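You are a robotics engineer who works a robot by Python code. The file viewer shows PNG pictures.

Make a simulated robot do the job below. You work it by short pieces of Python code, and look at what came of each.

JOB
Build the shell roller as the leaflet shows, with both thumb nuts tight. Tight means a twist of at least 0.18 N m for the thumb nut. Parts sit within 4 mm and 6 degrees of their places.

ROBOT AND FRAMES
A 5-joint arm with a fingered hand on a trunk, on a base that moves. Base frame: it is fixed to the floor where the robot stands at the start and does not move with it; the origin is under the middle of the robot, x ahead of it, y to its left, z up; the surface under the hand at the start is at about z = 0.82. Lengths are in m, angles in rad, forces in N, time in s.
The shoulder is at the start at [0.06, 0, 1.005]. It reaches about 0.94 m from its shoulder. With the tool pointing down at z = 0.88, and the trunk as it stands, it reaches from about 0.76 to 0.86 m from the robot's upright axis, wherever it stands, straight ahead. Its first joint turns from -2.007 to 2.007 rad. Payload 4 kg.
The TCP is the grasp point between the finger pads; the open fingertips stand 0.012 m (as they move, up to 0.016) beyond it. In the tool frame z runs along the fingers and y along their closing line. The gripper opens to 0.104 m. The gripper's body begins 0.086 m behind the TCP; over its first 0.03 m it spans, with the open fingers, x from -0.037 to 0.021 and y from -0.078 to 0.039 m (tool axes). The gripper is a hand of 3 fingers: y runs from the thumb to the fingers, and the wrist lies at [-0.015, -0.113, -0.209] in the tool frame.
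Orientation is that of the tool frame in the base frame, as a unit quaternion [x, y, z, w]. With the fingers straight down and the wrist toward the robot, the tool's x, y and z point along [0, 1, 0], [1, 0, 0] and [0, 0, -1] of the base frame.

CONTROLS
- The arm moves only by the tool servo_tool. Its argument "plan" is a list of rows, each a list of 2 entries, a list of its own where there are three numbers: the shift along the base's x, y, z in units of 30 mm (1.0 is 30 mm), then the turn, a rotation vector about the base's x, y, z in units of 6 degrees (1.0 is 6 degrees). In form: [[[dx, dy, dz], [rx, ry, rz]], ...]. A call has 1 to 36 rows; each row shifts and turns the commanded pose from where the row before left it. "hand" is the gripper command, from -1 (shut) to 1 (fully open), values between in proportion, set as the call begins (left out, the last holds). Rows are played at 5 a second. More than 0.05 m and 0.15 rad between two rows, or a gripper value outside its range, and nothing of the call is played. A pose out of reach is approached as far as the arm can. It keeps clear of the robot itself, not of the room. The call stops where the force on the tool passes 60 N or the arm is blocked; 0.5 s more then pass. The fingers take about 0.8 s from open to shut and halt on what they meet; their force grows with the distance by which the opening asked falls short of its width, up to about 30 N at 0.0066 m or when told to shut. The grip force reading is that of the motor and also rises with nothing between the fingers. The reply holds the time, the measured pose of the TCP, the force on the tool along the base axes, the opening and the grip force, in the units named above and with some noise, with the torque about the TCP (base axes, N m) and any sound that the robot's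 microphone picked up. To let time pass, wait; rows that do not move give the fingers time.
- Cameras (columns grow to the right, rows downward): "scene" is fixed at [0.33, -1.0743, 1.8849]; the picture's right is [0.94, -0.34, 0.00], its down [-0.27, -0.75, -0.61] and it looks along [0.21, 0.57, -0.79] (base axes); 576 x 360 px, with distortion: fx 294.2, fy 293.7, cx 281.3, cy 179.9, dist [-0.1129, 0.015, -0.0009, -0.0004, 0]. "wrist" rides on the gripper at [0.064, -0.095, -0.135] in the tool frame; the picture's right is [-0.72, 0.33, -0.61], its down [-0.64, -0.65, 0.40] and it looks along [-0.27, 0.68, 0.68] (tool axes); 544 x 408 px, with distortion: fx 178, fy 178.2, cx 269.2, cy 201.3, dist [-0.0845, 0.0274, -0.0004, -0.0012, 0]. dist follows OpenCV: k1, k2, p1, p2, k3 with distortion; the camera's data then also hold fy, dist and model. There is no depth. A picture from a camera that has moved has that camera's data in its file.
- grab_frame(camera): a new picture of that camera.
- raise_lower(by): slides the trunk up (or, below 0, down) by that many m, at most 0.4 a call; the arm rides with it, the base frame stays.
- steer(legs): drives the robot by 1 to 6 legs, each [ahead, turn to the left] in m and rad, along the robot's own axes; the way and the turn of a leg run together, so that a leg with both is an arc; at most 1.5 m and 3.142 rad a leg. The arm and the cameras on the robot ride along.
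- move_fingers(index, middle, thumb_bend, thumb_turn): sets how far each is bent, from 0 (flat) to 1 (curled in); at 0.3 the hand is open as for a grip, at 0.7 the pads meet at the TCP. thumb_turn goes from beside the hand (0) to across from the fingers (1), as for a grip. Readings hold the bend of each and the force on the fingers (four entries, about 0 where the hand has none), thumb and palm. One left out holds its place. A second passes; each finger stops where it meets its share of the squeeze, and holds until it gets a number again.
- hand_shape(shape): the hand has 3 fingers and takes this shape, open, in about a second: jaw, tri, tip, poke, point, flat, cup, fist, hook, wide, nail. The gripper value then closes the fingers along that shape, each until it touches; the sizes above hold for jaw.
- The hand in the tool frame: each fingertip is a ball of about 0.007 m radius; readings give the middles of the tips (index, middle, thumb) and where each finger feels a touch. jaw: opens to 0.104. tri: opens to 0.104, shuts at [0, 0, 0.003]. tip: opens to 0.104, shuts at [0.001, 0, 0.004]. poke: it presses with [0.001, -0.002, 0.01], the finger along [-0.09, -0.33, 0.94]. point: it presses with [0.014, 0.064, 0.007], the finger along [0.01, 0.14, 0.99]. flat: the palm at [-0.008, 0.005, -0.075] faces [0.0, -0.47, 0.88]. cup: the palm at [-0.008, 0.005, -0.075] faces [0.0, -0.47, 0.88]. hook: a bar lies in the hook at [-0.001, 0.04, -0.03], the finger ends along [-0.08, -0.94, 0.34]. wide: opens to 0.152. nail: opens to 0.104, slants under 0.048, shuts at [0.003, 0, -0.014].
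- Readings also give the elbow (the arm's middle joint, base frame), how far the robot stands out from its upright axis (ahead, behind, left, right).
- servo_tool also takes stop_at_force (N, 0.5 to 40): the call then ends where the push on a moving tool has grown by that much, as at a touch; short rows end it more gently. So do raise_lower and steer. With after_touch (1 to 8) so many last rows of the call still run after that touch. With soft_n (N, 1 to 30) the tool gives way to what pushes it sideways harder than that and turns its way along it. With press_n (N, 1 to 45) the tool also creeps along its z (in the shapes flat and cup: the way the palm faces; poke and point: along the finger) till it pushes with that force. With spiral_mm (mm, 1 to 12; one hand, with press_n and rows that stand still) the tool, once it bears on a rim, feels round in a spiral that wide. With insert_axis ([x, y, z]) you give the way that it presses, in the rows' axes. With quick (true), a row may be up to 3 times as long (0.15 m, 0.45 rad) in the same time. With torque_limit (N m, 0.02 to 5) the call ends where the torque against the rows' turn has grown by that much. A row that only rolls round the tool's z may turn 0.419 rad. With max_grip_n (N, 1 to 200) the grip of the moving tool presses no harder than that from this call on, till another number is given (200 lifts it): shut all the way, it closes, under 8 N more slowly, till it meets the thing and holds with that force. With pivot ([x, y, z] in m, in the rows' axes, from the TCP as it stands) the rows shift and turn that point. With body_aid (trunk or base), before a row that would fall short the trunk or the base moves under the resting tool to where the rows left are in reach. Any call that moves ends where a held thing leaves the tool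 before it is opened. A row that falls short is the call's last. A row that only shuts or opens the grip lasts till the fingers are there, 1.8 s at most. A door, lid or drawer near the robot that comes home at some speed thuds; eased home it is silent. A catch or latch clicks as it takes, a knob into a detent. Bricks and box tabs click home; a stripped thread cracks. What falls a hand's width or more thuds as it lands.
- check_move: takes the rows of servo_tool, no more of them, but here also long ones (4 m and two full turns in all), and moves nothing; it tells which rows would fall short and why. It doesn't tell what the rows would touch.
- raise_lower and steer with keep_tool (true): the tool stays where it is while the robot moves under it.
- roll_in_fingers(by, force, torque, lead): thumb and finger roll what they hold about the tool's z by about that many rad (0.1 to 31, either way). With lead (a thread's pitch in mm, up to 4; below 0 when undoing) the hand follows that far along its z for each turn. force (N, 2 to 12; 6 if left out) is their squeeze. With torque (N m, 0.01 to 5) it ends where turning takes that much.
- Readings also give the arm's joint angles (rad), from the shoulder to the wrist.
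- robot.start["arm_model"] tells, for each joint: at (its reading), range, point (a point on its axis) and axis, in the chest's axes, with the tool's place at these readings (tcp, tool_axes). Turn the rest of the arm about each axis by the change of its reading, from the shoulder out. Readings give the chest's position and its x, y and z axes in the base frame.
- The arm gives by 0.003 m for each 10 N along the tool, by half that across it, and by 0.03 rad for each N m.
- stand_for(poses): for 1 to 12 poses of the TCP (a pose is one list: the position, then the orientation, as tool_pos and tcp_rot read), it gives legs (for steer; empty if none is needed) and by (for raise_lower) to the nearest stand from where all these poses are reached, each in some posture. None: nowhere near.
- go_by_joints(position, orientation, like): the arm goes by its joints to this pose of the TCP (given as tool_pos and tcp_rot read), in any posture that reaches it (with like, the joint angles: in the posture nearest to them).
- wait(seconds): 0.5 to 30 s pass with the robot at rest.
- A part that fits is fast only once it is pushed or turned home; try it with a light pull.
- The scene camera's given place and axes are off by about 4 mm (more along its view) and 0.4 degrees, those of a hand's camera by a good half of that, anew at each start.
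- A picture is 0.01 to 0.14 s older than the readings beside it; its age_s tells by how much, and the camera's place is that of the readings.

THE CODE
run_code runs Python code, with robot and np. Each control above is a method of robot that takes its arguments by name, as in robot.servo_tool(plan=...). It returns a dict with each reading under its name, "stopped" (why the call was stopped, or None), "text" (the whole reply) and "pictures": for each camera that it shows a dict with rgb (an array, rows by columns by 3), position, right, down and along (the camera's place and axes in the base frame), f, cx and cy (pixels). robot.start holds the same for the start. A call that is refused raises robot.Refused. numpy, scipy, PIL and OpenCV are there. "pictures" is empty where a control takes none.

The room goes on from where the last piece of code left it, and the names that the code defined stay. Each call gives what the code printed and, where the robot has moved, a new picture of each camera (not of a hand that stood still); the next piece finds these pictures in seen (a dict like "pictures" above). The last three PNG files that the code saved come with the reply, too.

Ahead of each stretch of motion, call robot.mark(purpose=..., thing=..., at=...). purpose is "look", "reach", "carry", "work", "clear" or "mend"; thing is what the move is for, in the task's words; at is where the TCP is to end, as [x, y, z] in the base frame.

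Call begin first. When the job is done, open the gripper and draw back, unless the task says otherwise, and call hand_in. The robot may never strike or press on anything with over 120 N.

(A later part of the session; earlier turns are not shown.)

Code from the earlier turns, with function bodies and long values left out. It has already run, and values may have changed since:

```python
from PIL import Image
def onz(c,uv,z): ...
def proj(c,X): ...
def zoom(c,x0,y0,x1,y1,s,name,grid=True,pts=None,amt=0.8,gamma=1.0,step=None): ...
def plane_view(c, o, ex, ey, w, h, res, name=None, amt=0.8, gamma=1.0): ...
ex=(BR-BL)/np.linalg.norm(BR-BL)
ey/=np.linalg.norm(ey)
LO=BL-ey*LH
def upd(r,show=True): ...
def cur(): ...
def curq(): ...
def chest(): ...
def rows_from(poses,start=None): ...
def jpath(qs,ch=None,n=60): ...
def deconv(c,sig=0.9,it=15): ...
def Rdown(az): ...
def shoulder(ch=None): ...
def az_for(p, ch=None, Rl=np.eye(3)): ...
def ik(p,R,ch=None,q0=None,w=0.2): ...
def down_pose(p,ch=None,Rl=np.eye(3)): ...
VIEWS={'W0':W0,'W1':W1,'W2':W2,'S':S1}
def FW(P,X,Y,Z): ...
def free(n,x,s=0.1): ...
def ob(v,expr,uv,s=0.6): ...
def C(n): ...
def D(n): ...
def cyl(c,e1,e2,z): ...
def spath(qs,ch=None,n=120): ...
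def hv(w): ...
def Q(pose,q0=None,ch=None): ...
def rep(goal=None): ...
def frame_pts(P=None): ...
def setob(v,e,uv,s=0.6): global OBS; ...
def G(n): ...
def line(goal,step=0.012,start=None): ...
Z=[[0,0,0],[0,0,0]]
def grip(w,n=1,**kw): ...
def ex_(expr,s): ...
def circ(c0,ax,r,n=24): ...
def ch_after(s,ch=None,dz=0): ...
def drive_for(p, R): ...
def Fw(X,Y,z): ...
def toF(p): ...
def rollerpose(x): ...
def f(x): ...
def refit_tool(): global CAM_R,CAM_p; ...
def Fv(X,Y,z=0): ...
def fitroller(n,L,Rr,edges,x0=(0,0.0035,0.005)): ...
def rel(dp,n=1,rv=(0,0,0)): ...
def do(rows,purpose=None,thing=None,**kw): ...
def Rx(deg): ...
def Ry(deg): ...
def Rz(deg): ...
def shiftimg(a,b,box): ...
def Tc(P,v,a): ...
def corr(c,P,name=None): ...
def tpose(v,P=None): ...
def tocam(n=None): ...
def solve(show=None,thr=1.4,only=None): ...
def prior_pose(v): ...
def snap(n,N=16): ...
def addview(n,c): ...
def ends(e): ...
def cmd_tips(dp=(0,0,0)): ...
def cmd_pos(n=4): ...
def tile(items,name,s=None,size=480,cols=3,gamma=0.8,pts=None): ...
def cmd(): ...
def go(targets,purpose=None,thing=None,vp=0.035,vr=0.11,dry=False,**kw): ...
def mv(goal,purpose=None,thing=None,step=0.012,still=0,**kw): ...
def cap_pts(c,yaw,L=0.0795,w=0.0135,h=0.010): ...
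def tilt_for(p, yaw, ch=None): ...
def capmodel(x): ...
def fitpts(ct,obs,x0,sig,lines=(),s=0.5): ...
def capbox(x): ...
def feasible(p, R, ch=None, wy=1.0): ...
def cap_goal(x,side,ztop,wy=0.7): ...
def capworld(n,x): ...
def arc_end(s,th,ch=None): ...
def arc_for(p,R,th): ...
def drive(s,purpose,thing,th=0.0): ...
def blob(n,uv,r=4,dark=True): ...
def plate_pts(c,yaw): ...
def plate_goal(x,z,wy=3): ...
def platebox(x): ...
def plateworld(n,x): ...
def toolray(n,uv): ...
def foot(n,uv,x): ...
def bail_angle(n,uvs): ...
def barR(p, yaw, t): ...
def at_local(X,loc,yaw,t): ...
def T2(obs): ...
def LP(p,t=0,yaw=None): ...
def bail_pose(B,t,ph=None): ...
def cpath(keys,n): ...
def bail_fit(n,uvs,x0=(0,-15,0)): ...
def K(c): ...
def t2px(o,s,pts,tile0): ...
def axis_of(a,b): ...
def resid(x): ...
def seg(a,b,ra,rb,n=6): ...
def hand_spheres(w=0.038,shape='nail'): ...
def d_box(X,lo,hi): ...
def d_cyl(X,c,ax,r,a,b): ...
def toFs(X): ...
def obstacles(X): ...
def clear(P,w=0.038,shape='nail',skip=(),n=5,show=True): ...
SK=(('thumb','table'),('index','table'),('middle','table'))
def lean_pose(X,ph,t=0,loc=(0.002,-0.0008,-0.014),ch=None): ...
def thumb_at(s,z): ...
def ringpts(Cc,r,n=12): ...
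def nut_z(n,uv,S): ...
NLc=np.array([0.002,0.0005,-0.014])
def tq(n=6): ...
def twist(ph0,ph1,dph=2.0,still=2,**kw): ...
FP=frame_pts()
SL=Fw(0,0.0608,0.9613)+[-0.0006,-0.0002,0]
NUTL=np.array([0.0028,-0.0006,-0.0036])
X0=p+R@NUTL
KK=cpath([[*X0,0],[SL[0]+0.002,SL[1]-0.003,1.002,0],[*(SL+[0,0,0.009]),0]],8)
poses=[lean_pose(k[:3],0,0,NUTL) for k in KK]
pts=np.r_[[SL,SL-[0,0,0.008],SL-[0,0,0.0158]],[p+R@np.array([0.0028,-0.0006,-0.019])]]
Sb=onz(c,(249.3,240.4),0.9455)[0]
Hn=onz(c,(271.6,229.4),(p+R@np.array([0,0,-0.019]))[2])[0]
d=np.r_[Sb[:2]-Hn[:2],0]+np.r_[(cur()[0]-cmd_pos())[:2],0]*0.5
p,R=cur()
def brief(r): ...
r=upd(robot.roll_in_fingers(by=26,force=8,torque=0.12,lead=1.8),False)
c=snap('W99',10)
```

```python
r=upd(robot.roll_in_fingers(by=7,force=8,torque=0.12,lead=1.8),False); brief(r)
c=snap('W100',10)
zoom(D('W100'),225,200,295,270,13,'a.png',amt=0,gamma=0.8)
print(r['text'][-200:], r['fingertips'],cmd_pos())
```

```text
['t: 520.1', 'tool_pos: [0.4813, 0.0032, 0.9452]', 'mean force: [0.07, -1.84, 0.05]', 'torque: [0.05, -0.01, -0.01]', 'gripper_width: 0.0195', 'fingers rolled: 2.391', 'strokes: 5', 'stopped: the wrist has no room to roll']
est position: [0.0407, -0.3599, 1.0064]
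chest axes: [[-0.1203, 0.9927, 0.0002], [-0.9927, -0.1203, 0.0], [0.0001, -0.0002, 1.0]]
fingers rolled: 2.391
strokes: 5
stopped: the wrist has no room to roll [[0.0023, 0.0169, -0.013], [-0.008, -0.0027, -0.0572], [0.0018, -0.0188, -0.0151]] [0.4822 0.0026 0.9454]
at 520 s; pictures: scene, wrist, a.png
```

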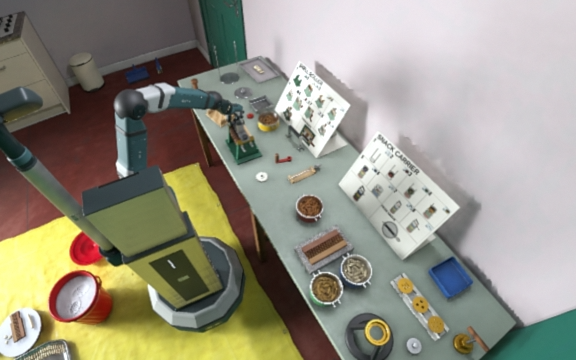

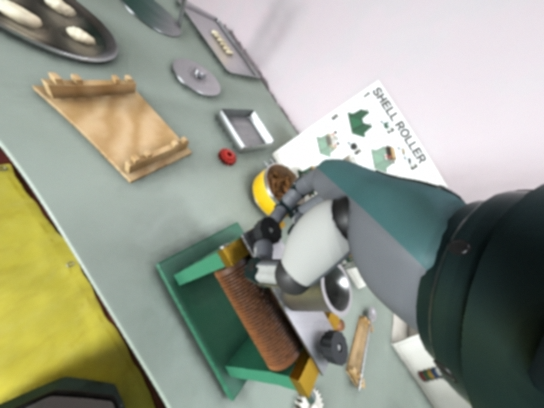

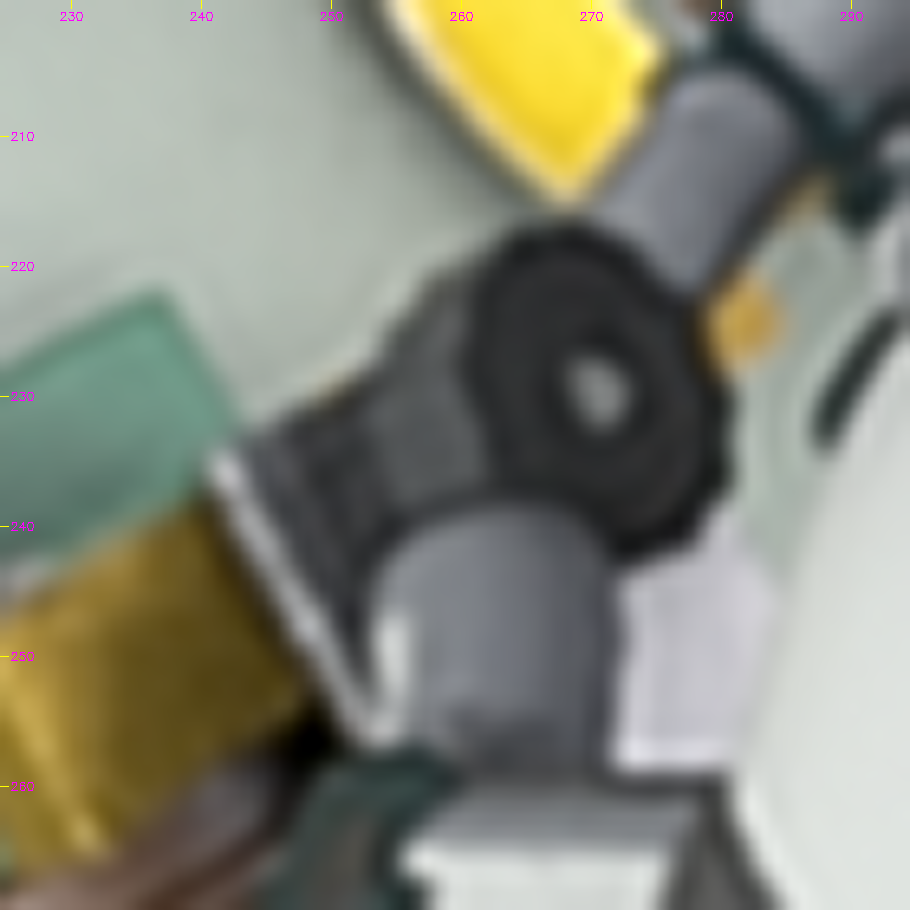

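```python
p,R=cur(); Xc=np.array([0.4798,0.0054,0.9570]); print(p+R@NLc, onz(C('W100'),(270.6,229.5),0.962))
poses=[lean_pose(Xc,-22*k/5,0,NLc) for k in range(1,6)]
for ph in (-22,10,14): 
    o=[x for x in clear(lean_pose(Xc,ph,0,NLc),w=0.03,show=False) if x[2] in ('tube','nutR') or x[1] in ('cam','roll','palm')]; print(ph,o[:3])
r=grip(0.031,1)
r=do(rows_from(poses,cmd()),'work','thumb nut')
r=grip(None,5,max_grip_n=24)
c=snap('W101',8)
zoom(D('W101'),225,200,295,270,13,'a.png',amt=0,gamma=0.8)
```

```text
[0.4806 0.0051 0.9592] [[0.4796 0.0058 0.962 ]]
-22 [(12.4, 'thumb', 'tube'), (30.5, 'middle', 'tube'), (44.2, 'roll', 'tube')]
10 [(15.9, 'middle', 'tube'), (23.1, 'palm', 'tube'), (23.6, 'thumb', 'tube')]
14 [(14.0, 'middle', 'tube'), (16.9, 'palm', 'tube'), (23.7, 'thumb', 'tube')]
t 521.4 stop=None p=[0.4827 0.0032 0.9457] F=[-0.3, -0.4, 0.4] T=[-0.03, -0.01, -0.05] w=0.0311 g=0.1
   > mean force: [0.03, -0.66, 0.28]
[[0.0016, 0.023, -0.0143], [-0.0087, -0.0044, -0.0492], [0.0017, -0.0246, -0.0158]] [0.1, 0.0, 0.1, 0.0, 0.1, 0.1]
t 522.9 stop=None p=[0.4854 0.0016 0.9436] F=[-0.3, 0.5, 0.5] T=[0.02, 0.0, -0.04] w=0.0311 g=0.2
   F-frame [0.005  0.0562 0.9436] tips [[0.0016, 0.023, -0.0143], [-0.0089, -0.0027, -0.0484], [0.0017, -0.0246, -0.0158]] [0.0, 0.0, 0.0, 0.0, 0.0, 0.0]
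t 525.0 stop=None p=[0.4858 0.0015 0.9437] F=[1.6, 1.8, -0.1] T=[-0.03, 0.02, -0.03] w=0.0185 g=24.0
   > mean force: [1.32, 1.55, 0.06]
   > touch: [[0.0018, 0.015, -0.0127], -, [0.0021, -0.0108, -0.0135]]
[[0.0022, 0.0173, -0.013], [-0.0081, -0.0028, -0.0582], [0.0025, -0.0152, -0.0154]] [22.2, 0.0, 0.0, 0.0, 19.5, 0.1]
at 525 s; pictures: scene, wrist, a.png
```

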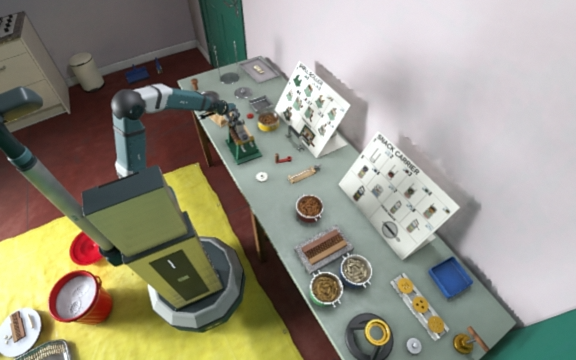

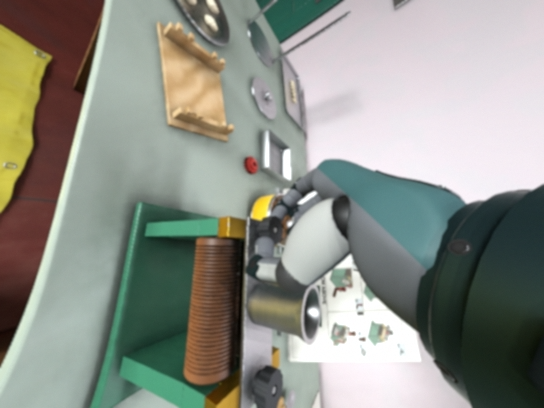

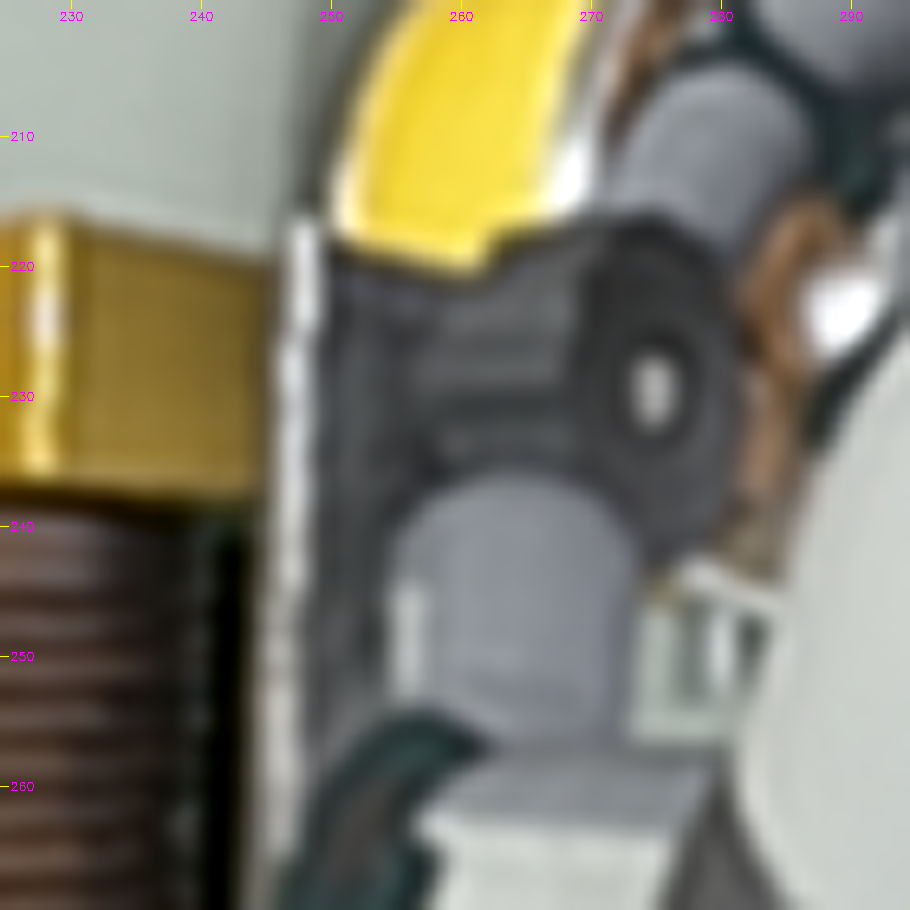

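```python
r=twist(-22,0,dph=2.2,torque_limit=0.26)
r=upd(robot.wait(seconds=0.5),False); rep()
```

```text
t 528.3 stop=None p=[0.48   0.0055 0.9436] F=[0.9, -3.7, 0.8] T=[0.01, 0.0, 0.17] w=0.0180 g=23.9 err mm [-0.5  2.1  0.6] deg [-0.1  0.1  0.3]
   > mean force: [0.94, -2.52, -0.24]
   > touch: [[0.0022, 0.012, -0.0146], -, [0.0008, -0.0114, -0.015]]
[[0.0028, 0.0159, -0.0145], [-0.0091, -0.0018, -0.0589], [0.0004, -0.0169, -0.0149]] [21.7, 0.1, 0.0, 0.0, 22.1, 0.0]
t 528.8 stop=None p=[0.48   0.0055 0.9436] F=[1.5, -1.2, -0.3] T=[0.01, -0.01, 0.16] w=0.0180 g=24.4
   > mean force: [1.0, -2.18, 0.04]
   > touch: [[0.0024, 0.0125, -0.0141], -, [0.0006, -0.0124, -0.0152]]
at 529 s; pictures: scene, wrist
```

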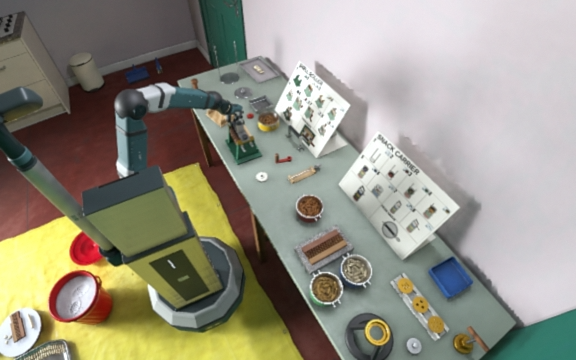

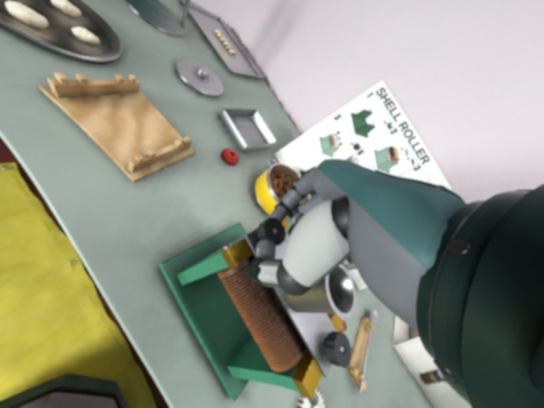

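```python
Xc=Xc+[0.0003,-0.0008,0]
r=twist(0,14,dph=2.0,torque_limit=0.16)
Ts=[r['torque']]
for i in range(2):
    r=upd(robot.wait(seconds=0.5),False); rep(); Ts.append(r['torque'])
print(np.mean(Ts,0))
c=snap('W102',8)
zoom(D('W102'),215,190,335,310,8,'a.png',amt=0,gamma=0.8)
```

```text
t 531.5 stop=None p=[0.4792 0.0069 0.9429] F=[3.1, 1.2, -0.1] T=[-0.05, -0.06, 0.21] w=0.0178 g=23.9 err mm [-0.1  1.  -0. ] deg [-0.2 -0.   0.4]
   > mean force: [2.94, 1.86, -0.04]
   > touch: [[0.0031, 0.0126, -0.0136], -, [0.0029, -0.0118, -0.0137]]
[[0.0028, 0.0159, -0.0145], [-0.0091, -0.0018, -0.0589], [0.0022, -0.0164, -0.0149]] [23.6, 0.0, 0.0, 0.0, 21.2, 0.1]
t 532.0 stop=None p=[0.4792 0.007  0.9429] F=[2.7, 1.5, 0.3] T=[-0.03, -0.04, 0.21] w=0.0178 g=24.2
   > mean force: [3.27, 2.02, -0.08]
   > touch: [[0.0031, 0.0124, -0.0138], -, [0.0035, -0.012, -0.0138]]
t 532.5 stop=None p=[0.4792 0.007  0.9429] F=[3.0, 2.0, -0.1] T=[-0.02, -0.04, 0.17] w=0.0178 g=24.3
   > mean force: [3.39, 1.48, -0.18]
   > touch: [[0.0034, 0.0137, -0.0141], -, [0.0032, -0.0124, -0.0143]]
[-0.0333 -0.0467  0.1967]
at 533 s; pictures: scene, wrist, a.png
```

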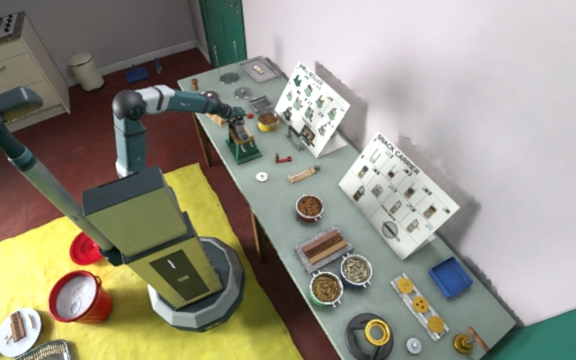

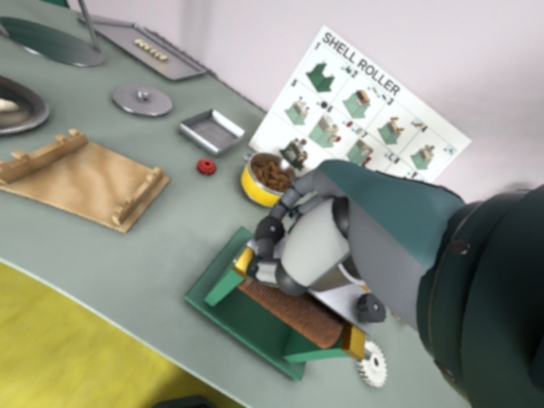

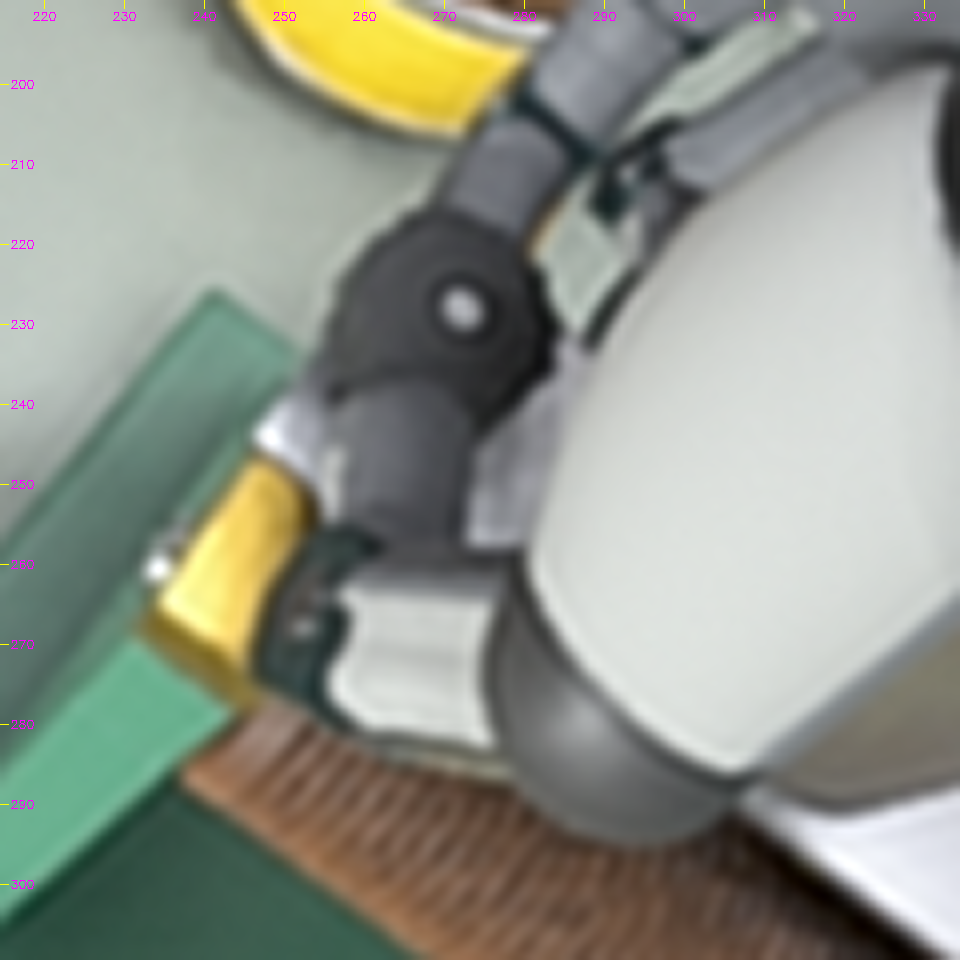

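```python
r=grip(0.031,1)
Xc=np.array([0.4797,0.0050,0.9570])
poses=[lean_pose(Xc,14-34*k/7,0,NLc) for k in range(1,8)]
r=do(rows_from(poses,cmd()),'work','thumb nut')
r=grip(None,5,max_grip_n=24)
r=twist(-20,8,dph=2.33,torque_limit=0.32)
Ts=[r['torque']]
for i in range(2):
    r=upd(robot.wait(seconds=0.5),False); rep(); Ts.append(r['torque'])
print(np.mean(Ts,0))
c=snap('W103',8)
zoom(D('W103'),140,190,380,408,4,'a.png',amt=0,gamma=0.8,pts=proj(C('W103'),FP))
```

```text
t 533.6 stop=None p=[0.4794 0.0055 0.9434] F=[-0.1, -0.3, -0.1] T=[0.02, 0.02, -0.04] w=0.0321 g=0.0
   > mean force: [1.4, 0.81, -0.86]
[[0.002, 0.0226, -0.0138], [-0.0089, -0.004, -0.0487], [0.0023, -0.0233, -0.0155]] [0.1, 0.0, 0.0, 0.0, 0.0, 0.0]
t 535.4 stop=None p=[0.4864 0.0002 0.9438] F=[-0.7, 0.3, -0.1] T=[-0.01, 0.01, -0.02] w=0.0322 g=0.0
   F-frame [0.0058 0.0547 0.9438] tips [[0.002, 0.0226, -0.0138], [-0.0091, -0.0045, -0.0473], [0.0023, -0.0233, -0.0155]] [0.1, 0.0, 0.1, 0.0, 0.0, 0.1]
t 537.3 stop=None p=[0.4866 0.0002 0.9455] F=[1.1, -2.3, 1.7] T=[-0.03, 0.04, -0.08] w=0.0203 g=23.6
   > mean force: [0.79, -0.59, 0.36]
   > touch: [[0.0031, 0.0138, -0.0129], -, [0.0041, -0.0113, -0.0105]]
[[0.0044, 0.018, -0.0138], [-0.0076, -0.0034, -0.0551], [0.0028, -0.0161, -0.0151]] [20.5, 0.0, 0.0, 0.0, 20.7, 0.1]
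t 540.2 stop=None p=[0.4788 0.0075 0.9429] F=[-1.4, 5.6, 0.7] T=[-0.07, -0.07, 0.2] w=0.0192 g=24.0 err mm [-0.4  2.7  0. ] deg [-0.1 -0.6  0.6]
   > mean force: [-1.58, 5.32, -0.03]
   > touch: [[0.0031, 0.0137, -0.0136], -, [0.0032, -0.0111, -0.0154]]
[[0.0044, 0.017, -0.0141], [-0.0078, -0.0026, -0.0574], [0.0037, -0.0149, -0.0161]] [22.7, 0.1, 0.1, 0.0, 19.7, 0.0]
t 540.7 stop=None p=[0.4791 0.0071 0.9429] F=[-2.9, 8.4, 0.9] T=[-0.14, -0.08, 0.25] w=0.0187 g=23.8
   > mean force: [-2.65, 7.71, 0.27]
   > touch: [[0.0032, 0.0144, -0.0141], -, [0.0044, -0.0113, -0.0157]]
t 541.2 stop=None p=[0.4789 0.0073 0.943 ] F=[-3.8, 8.8, -0.7] T=[-0.15, -0.12, 0.24] w=0.0187 g=23.6
   > mean force: [-4.0, 9.1, -0.05]
   > touch: [[0.0029, 0.0145, -0.0134], -, [0.0039, -0.0108, -0.015]]
[-0.12 -0.09  0.23]
at 541 s; pictures: scene, wrist, a.png
```

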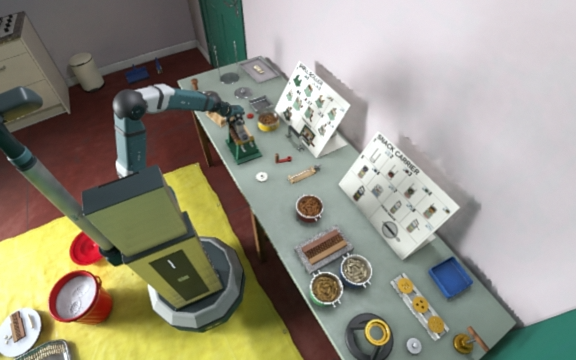

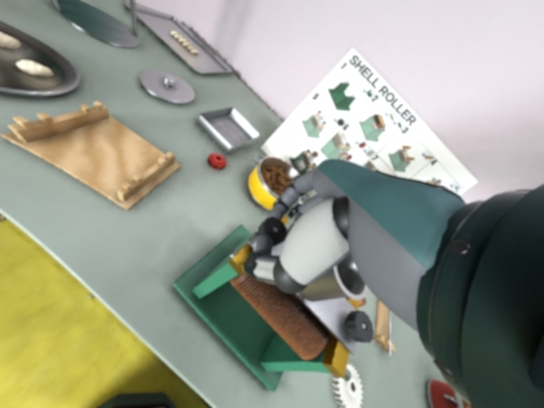

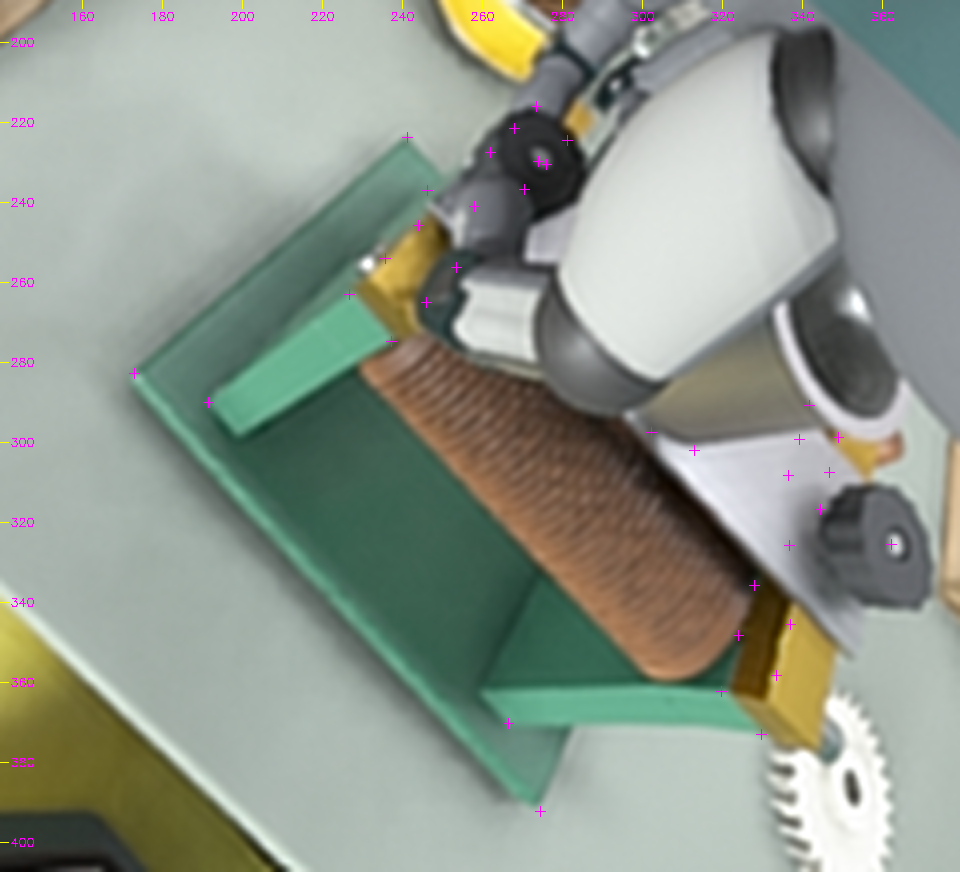

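```python
Xc=Xc+[-0.0007,0.0022,0]
r=twist(8,14,dph=2.0,torque_limit=0.2)
Ts=[r['torque']]
for i in range(2):
    r=upd(robot.wait(seconds=0.5),False); rep(); Ts.append(r['torque'])
print(np.mean(Ts,0))
```

```text
t 542.3 stop=None p=[0.4782 0.0127 0.9423] F=[-5.1, 13.3, 0.6] T=[-0.23, -0.1, 0.15] w=0.0169 g=23.7 err mm [ 0.   4.2 -0.6] deg [0.  0.4 0. ]
   > mean force: [-3.62, 12.89, 0.01]
   > touch: [[0.0021, 0.0117, -0.0152], -, [0.0054, -0.0101, -0.0152]]
[[0.004, 0.0146, -0.0149], [-0.0078, -0.0026, -0.0574], [0.0069, -0.0138, -0.0157]] [21.2, 0.1, 0.1, 0.0, 18.4, 0.1]
t 542.8 stop=None p=[0.4784 0.0124 0.9423] F=[-5.5, 15.6, -0.3] T=[-0.23, -0.14, 0.15] w=0.0170 g=23.8
   > mean force: [-4.77, 14.82, -0.02]
   > touch: [[0.0014, 0.0121, -0.0145], -, [0.0052, -0.0096, -0.0158]]
t 543.3 stop=None p=[0.4785 0.0123 0.9423] F=[-5.8, 17.0, 0.3] T=[-0.24, -0.11, 0.16] w=0.0170 g=23.8
   > mean force: [-5.15, 16.29, -0.19]
   > touch: [[0.0023, 0.0113, -0.0152], -, [0.006, -0.01, -0.0162]]
[-0.2333 -0.1167  0.1533]
at 543 s; pictures: scene, wrist
```

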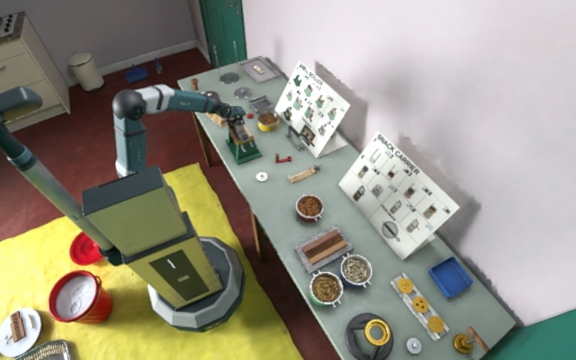

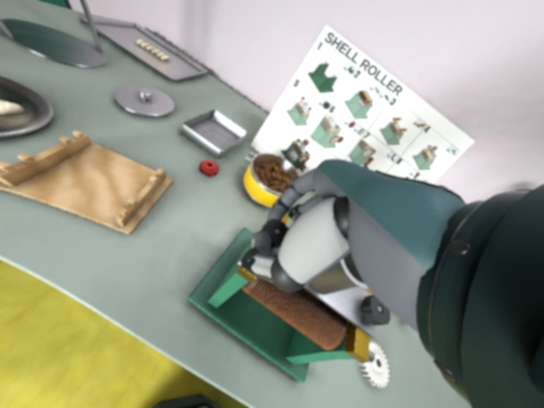

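```python
r=grip(0.032,2)
c=snap('W104',10)
zoom(D('W104'),140,190,400,408,4,'a.png',amt=0,gamma=0.8,pts=proj(C('W104'),FP))
zoom(D('W104'),240,200,310,270,12,'b.png',amt=0,gamma=0.7)
zoom(D('W102'),240,200,310,270,12,'c.png',amt=0,gamma=0.7)
p,R=cur(); print(p+R@NLc,cmd_pos()+R@NLc)
```

```text
t 545.0 stop=None p=[0.4774 0.011  0.9432] F=[-0.4, 0.0, 0.4] T=[0.0, 0.01, -0.04] w=0.0329 g=0.0
   > mean force: [-2.34, 5.37, 0.33]
[[0.0029, 0.0221, -0.015], [-0.0075, -0.0044, -0.0481], [0.002, -0.024, -0.0154]] [0.1, 0.0, 0.1, 0.1, 0.1, 0.1]
[0.4783 0.0097 0.9573] [0.4792 0.0069 0.9562]
at 545 s; pictures: scene, wrist, a.png, b.png, c.png
```

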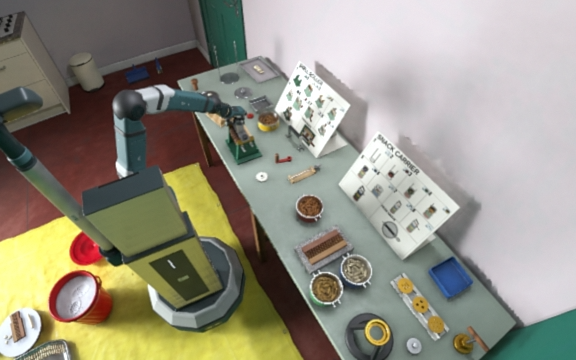

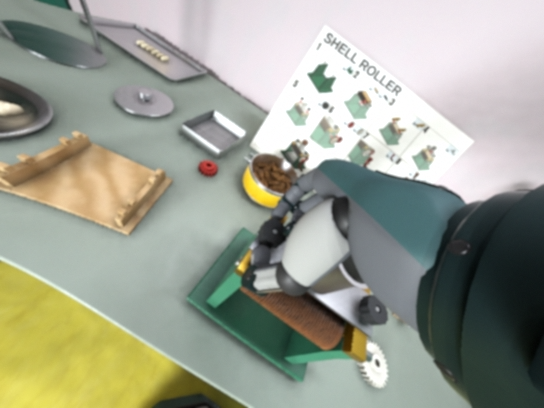

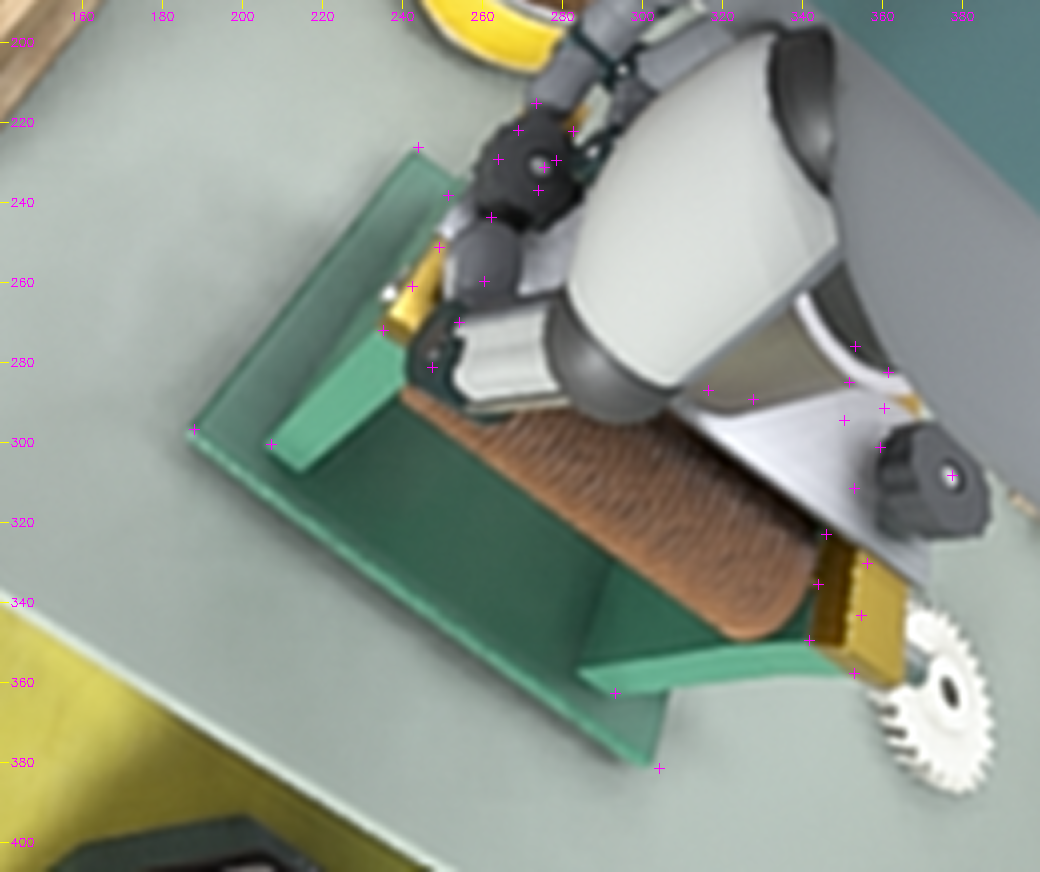

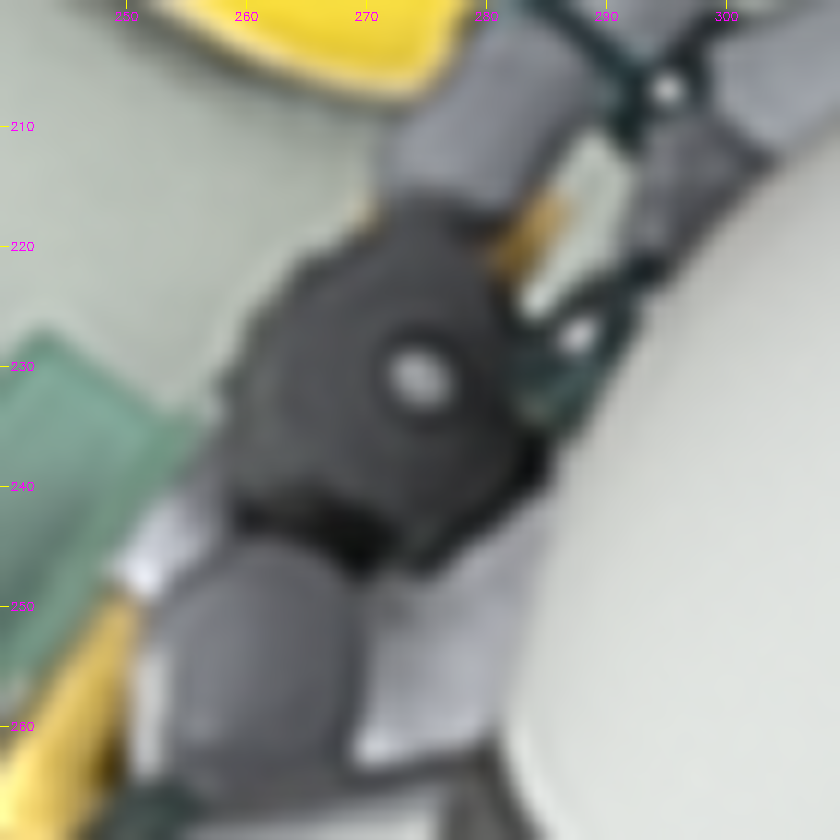

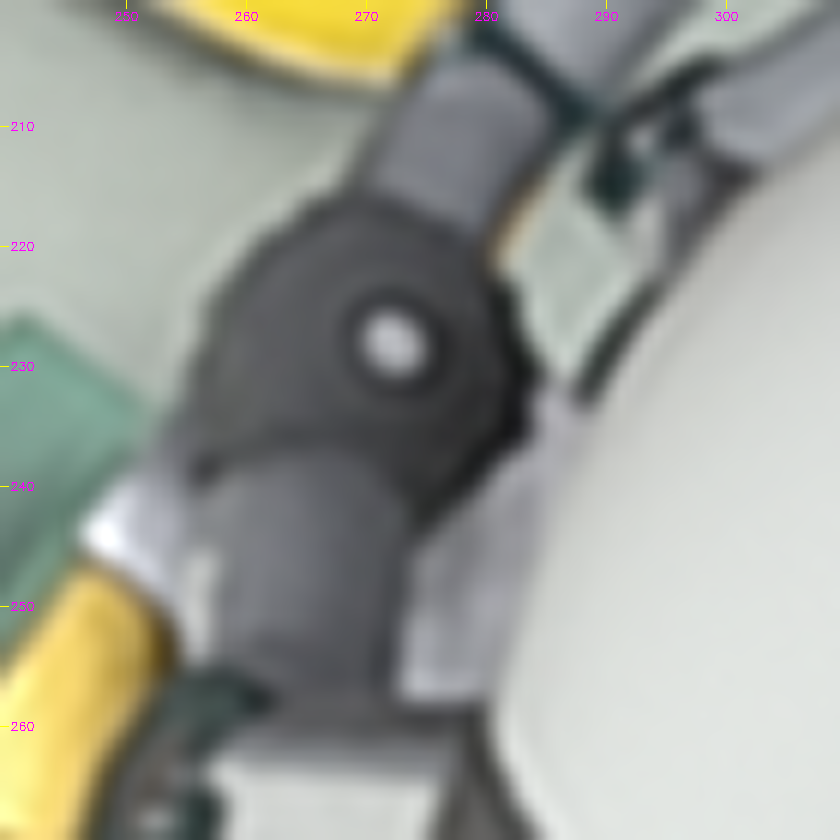

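```python
Tz=[(n,VIEWS[n]['st']['torque'][2]) for n in VIEWS if 'st' in VIEWS[n] and VIEWS[n]['st']['gripper_force']<0.5]
v=np.array([t for n,t in Tz]); print(len(v),v.mean().round(4),v.std().round(4)); print(Tz[-14:])
```

```text
37 0.0022 0.0217
[('W63', -0.01), ('W70', 0.02), ('W71', 0.04), ('W74', 0.0), ('W75', -0.03), ('W76', 0.01), ('W80', 0.0), ('W81', -0.01), ('W87', 0.01), ('W88', 0.02), ('W93', 0.03), ('W94', -0.01), ('W99', 0.01), ('W104', -0.04)]
at 545 s; pictures: none, as the robot has not moved
```

```python
Xc=np.array([0.4799,0.0056,0.9568])
poses=[lean_pose(Xc,14-30*k/6,0,NLc) for k in range(1,7)]
r=do(rows_from(poses,cmd())+[Z]*2,'work','thumb nut')
p,R=cur(); print(p+R@NLc,cmd_pos()+R@NLc)
c=snap('W105',10); p,R=tpose('W105')
zoom(D('W105'),240,200,310,270,12,'b.png',amt=0,gamma=0.7,pts=proj(C('W105'),[[0.4799,0.0056,0.962]]))
```

```text
t 546.9 stop=None p=[0.484  0.0012 0.9443] F=[0.1, -0.5, -0.1] T=[0.01, 0.01, -0.05] w=0.0323 g=0.0
   > mean force: [0.22, -0.12, -0.13]
   F-frame [0.0036 0.0559 0.9443] tips [[0.0029, 0.0221, -0.015], [-0.0083, -0.004, -0.0469], [0.0022, -0.0233, -0.0155]] [0.0, 0.1, 0.0, 0.1, 0.0, 0.0]
[0.4797 0.0049 0.9573] [0.48   0.0057 0.957 ]
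at 547 s; pictures: scene, wrist, b.png
```

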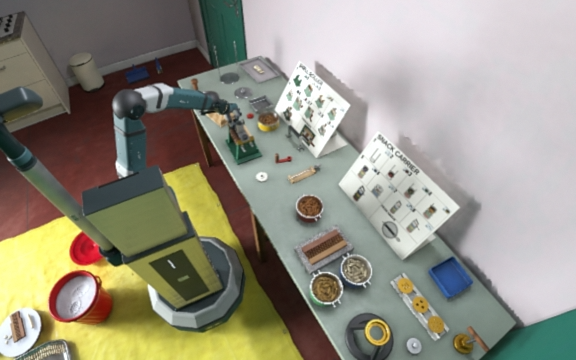

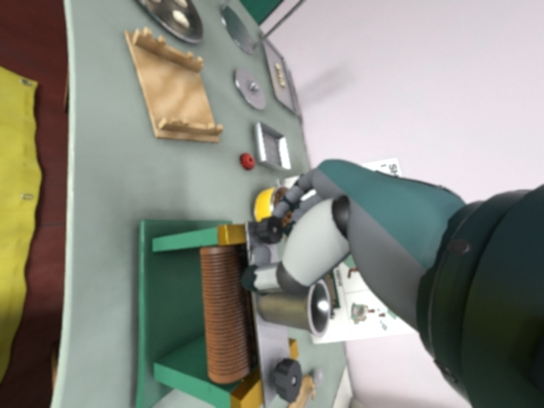

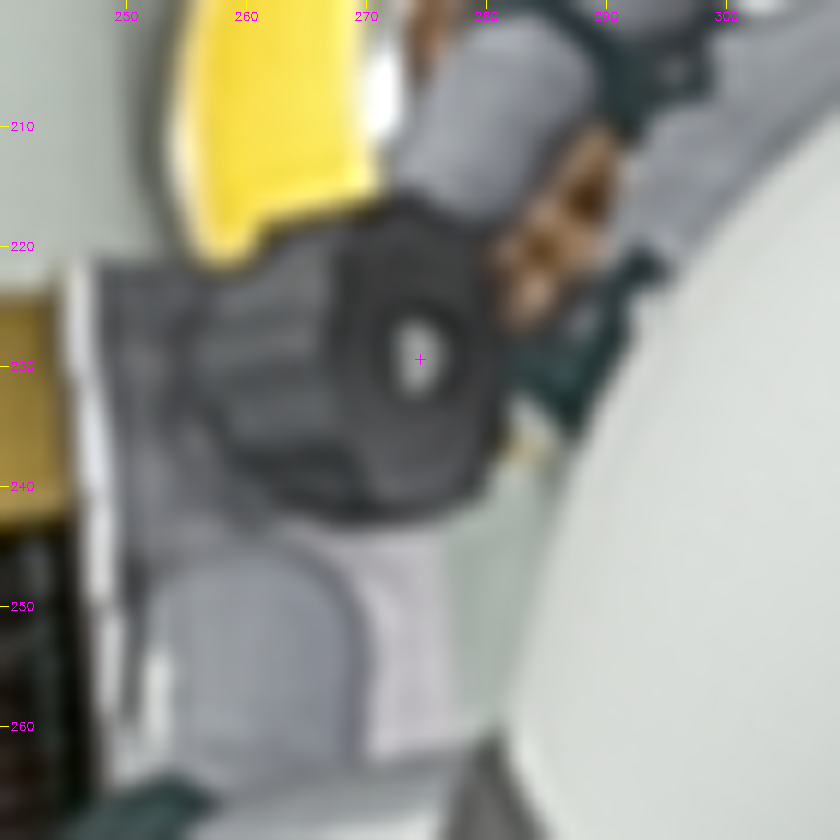

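```python
r=grip(None,5,max_grip_n=28)
r=twist(-16,-4,dph=2.0,torque_limit=0.3)
p,R=cur(); print(np.cross(np.r_[Xc[:2]-p[:2],0],r['wrist_force'])[2])
```

```text
t 549.3 stop=None p=[0.4843 0.0007 0.9439] F=[2.4, -1.9, -1.4] T=[0.01, -0.05, -0.02] w=0.0190 g=28.0
   > mean force: [0.76, -0.43, 0.15]
   > touch: [[0.002, 0.0146, -0.0128], -, [0.0029, -0.0108, -0.015]]
[[0.0019, 0.0183, -0.0143], [-0.0074, -0.0035, -0.0577], [0.0037, -0.0157, -0.0163]] [25.3, 0.1, 0.0, 0.1, 24.5, 0.1]
t 551.2 stop=None p=[0.4818 0.0038 0.9421] F=[1.7, -2.2, -0.8] T=[0.05, -0.02, 0.18] w=0.0182 g=28.1 err mm [ 0.5  0.8 -0.9] deg [-0.2  0.   0.3]
   > mean force: [1.11, -1.0, 0.26]
   > touch: [[0.0028, 0.013, -0.0141], -, [0.0009, -0.0121, -0.0151]]
[[0.0028, 0.0164, -0.0141], [-0.0085, -0.0023, -0.0582], [-0.0003, -0.0157, -0.0157]] [24.2, 0.0, 0.0, 0.1, 24.7, 0.1]
0.0011200000000000285
at 551 s; pictures: scene, wrist
```

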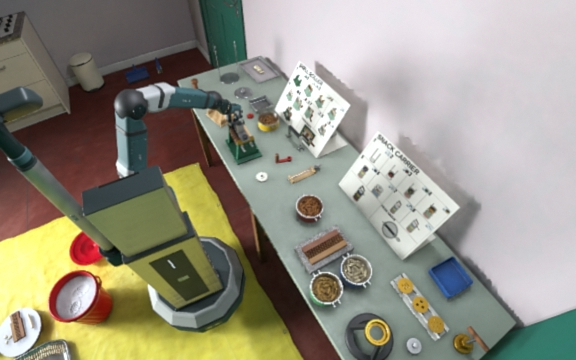

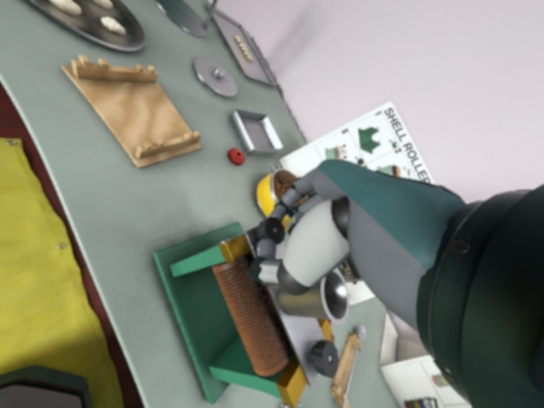

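```python
Xc=Xc+[0,-0.0005,0]
r=twist(-4,10,dph=2.0,torque_limit=0.17)
Ts=[r['torque']]
for i in range(2):
    r=upd(robot.wait(seconds=0.5),False); rep(); Ts.append(r['torque'])
p,R=cur(); print(np.mean(Ts,0),np.cross(np.r_[Xc[:2]-p[:2],0],r['wrist_force'])[2])
```

```text
t 553.9 stop=None p=[0.4771 0.0083 0.9431] F=[-3.3, 10.5, -0.4] T=[-0.18, -0.12, 0.25] w=0.0181 g=27.8 err mm [-2.2  2.9  0.4] deg [-0.1  0.2  0.3]
   > mean force: [-2.68, 8.92, -0.12]
   > touch: [[0.0022, 0.0135, -0.0149], -, [0.0051, -0.0098, -0.0145]]
[[0.0028, 0.0164, -0.0141], [-0.0085, -0.0023, -0.0582], [0.007, -0.0146, -0.0156]] [24.5, 0.1, 0.0, 0.0, 21.5, 0.0]
t 554.4 stop=None p=[0.4771 0.0082 0.9431] F=[-4.1, 11.5, -0.2] T=[-0.12, -0.06, 0.19] w=0.0181 g=28.1
   > mean force: [-3.6, 10.19, -0.07]
   > touch: [[0.0026, 0.0137, -0.0152], -, [0.0049, -0.0095, -0.0158]]
t 554.9 stop=None p=[0.4772 0.008  0.9431] F=[-4.8, 11.5, 0.2] T=[-0.15, -0.09, 0.19] w=0.0181 g=27.6
   > mean force: [-4.94, 11.81, 0.16]
   > touch: [[0.002, 0.0128, -0.0154], -, [0.005, -0.0103, -0.0147]]
[-0.15 -0.09  0.21] 0.017129999999999774
at 555 s; pictures: scene, wrist
```

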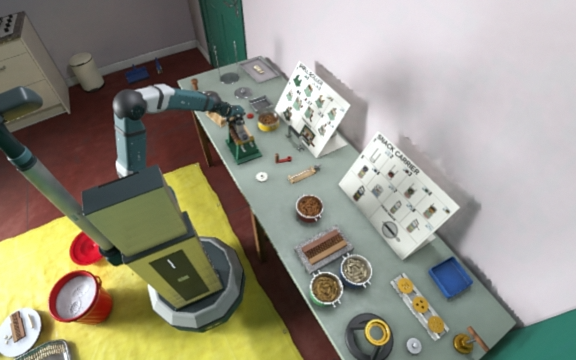

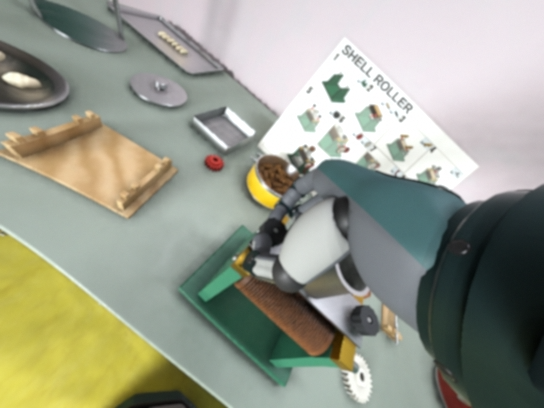

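```python
robot.mark(purpose='clear',thing='thumb nut',at=list(map(float,cur()[0]+[0,0,0.05])))
r=grip(0.036,1)
print(LO,ex,ey)
```

```text
t 557.3 stop=None p=[0.4775 0.0066 0.9429] F=[-0.3, -0.2, 0.1] T=[0.01, 0.0, 0.0] w=0.0366 g=0.1
   > mean force: [-1.07, 1.77, -0.43]
[[0.0023, 0.0256, -0.0142], [-0.0078, -0.0033, -0.0484], [0.0012, -0.0261, -0.015]] [0.0, 0.0, 0.0, 0.0, 0.0, 0.1]
[0.885  0.1976 1.0864] [ 0.172  -0.9851  0.    ] [-0.4797 -0.0837 -0.8734]
at 557 s; pictures: scene, wrist
```

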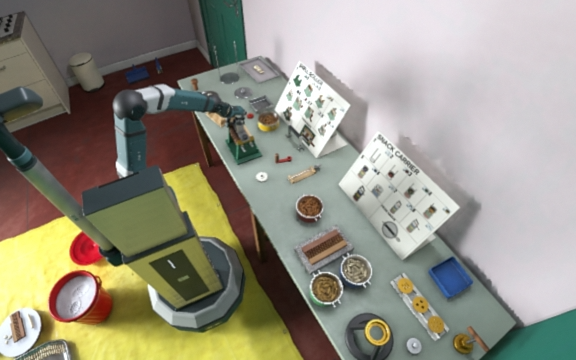

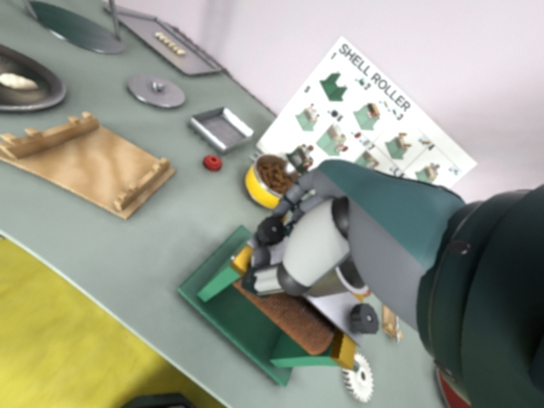

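```python
def leaf(n,x0,y0,w,h,res=0.00022):
    return plane_view(D(n),LO+ex*x0+ey*y0,ex,ey,w,h,res,amt=0)
a=np.concatenate([leaf('W61',0.10,0.11,0.22,0.11),leaf('W64',0.10,0.11,0.22,0.11)],0); Image.fromarray(a).save('a.png')
a=np.concatenate([leaf('W76',0.10,0.205,0.24,0.10),leaf('W79',0.19,0.205,0.24,0.10)],0); Image.fromarray(a).save('b.png')
a=np.concatenate([leaf('W74',0.31,0.11,0.12,0.11),leaf('W76',0.31,0.11,0.12,0.11)],1); b=np.concatenate([leaf('W62',0.31,0.11,0.12,0.11),leaf('W54',0.10,0.195,0.12,0.11)],1); Image.fromarray(np.concatenate([a,b],0)).save('c.png')
```

```text
at 557 s; pictures: a.png, b.png, c.png
```

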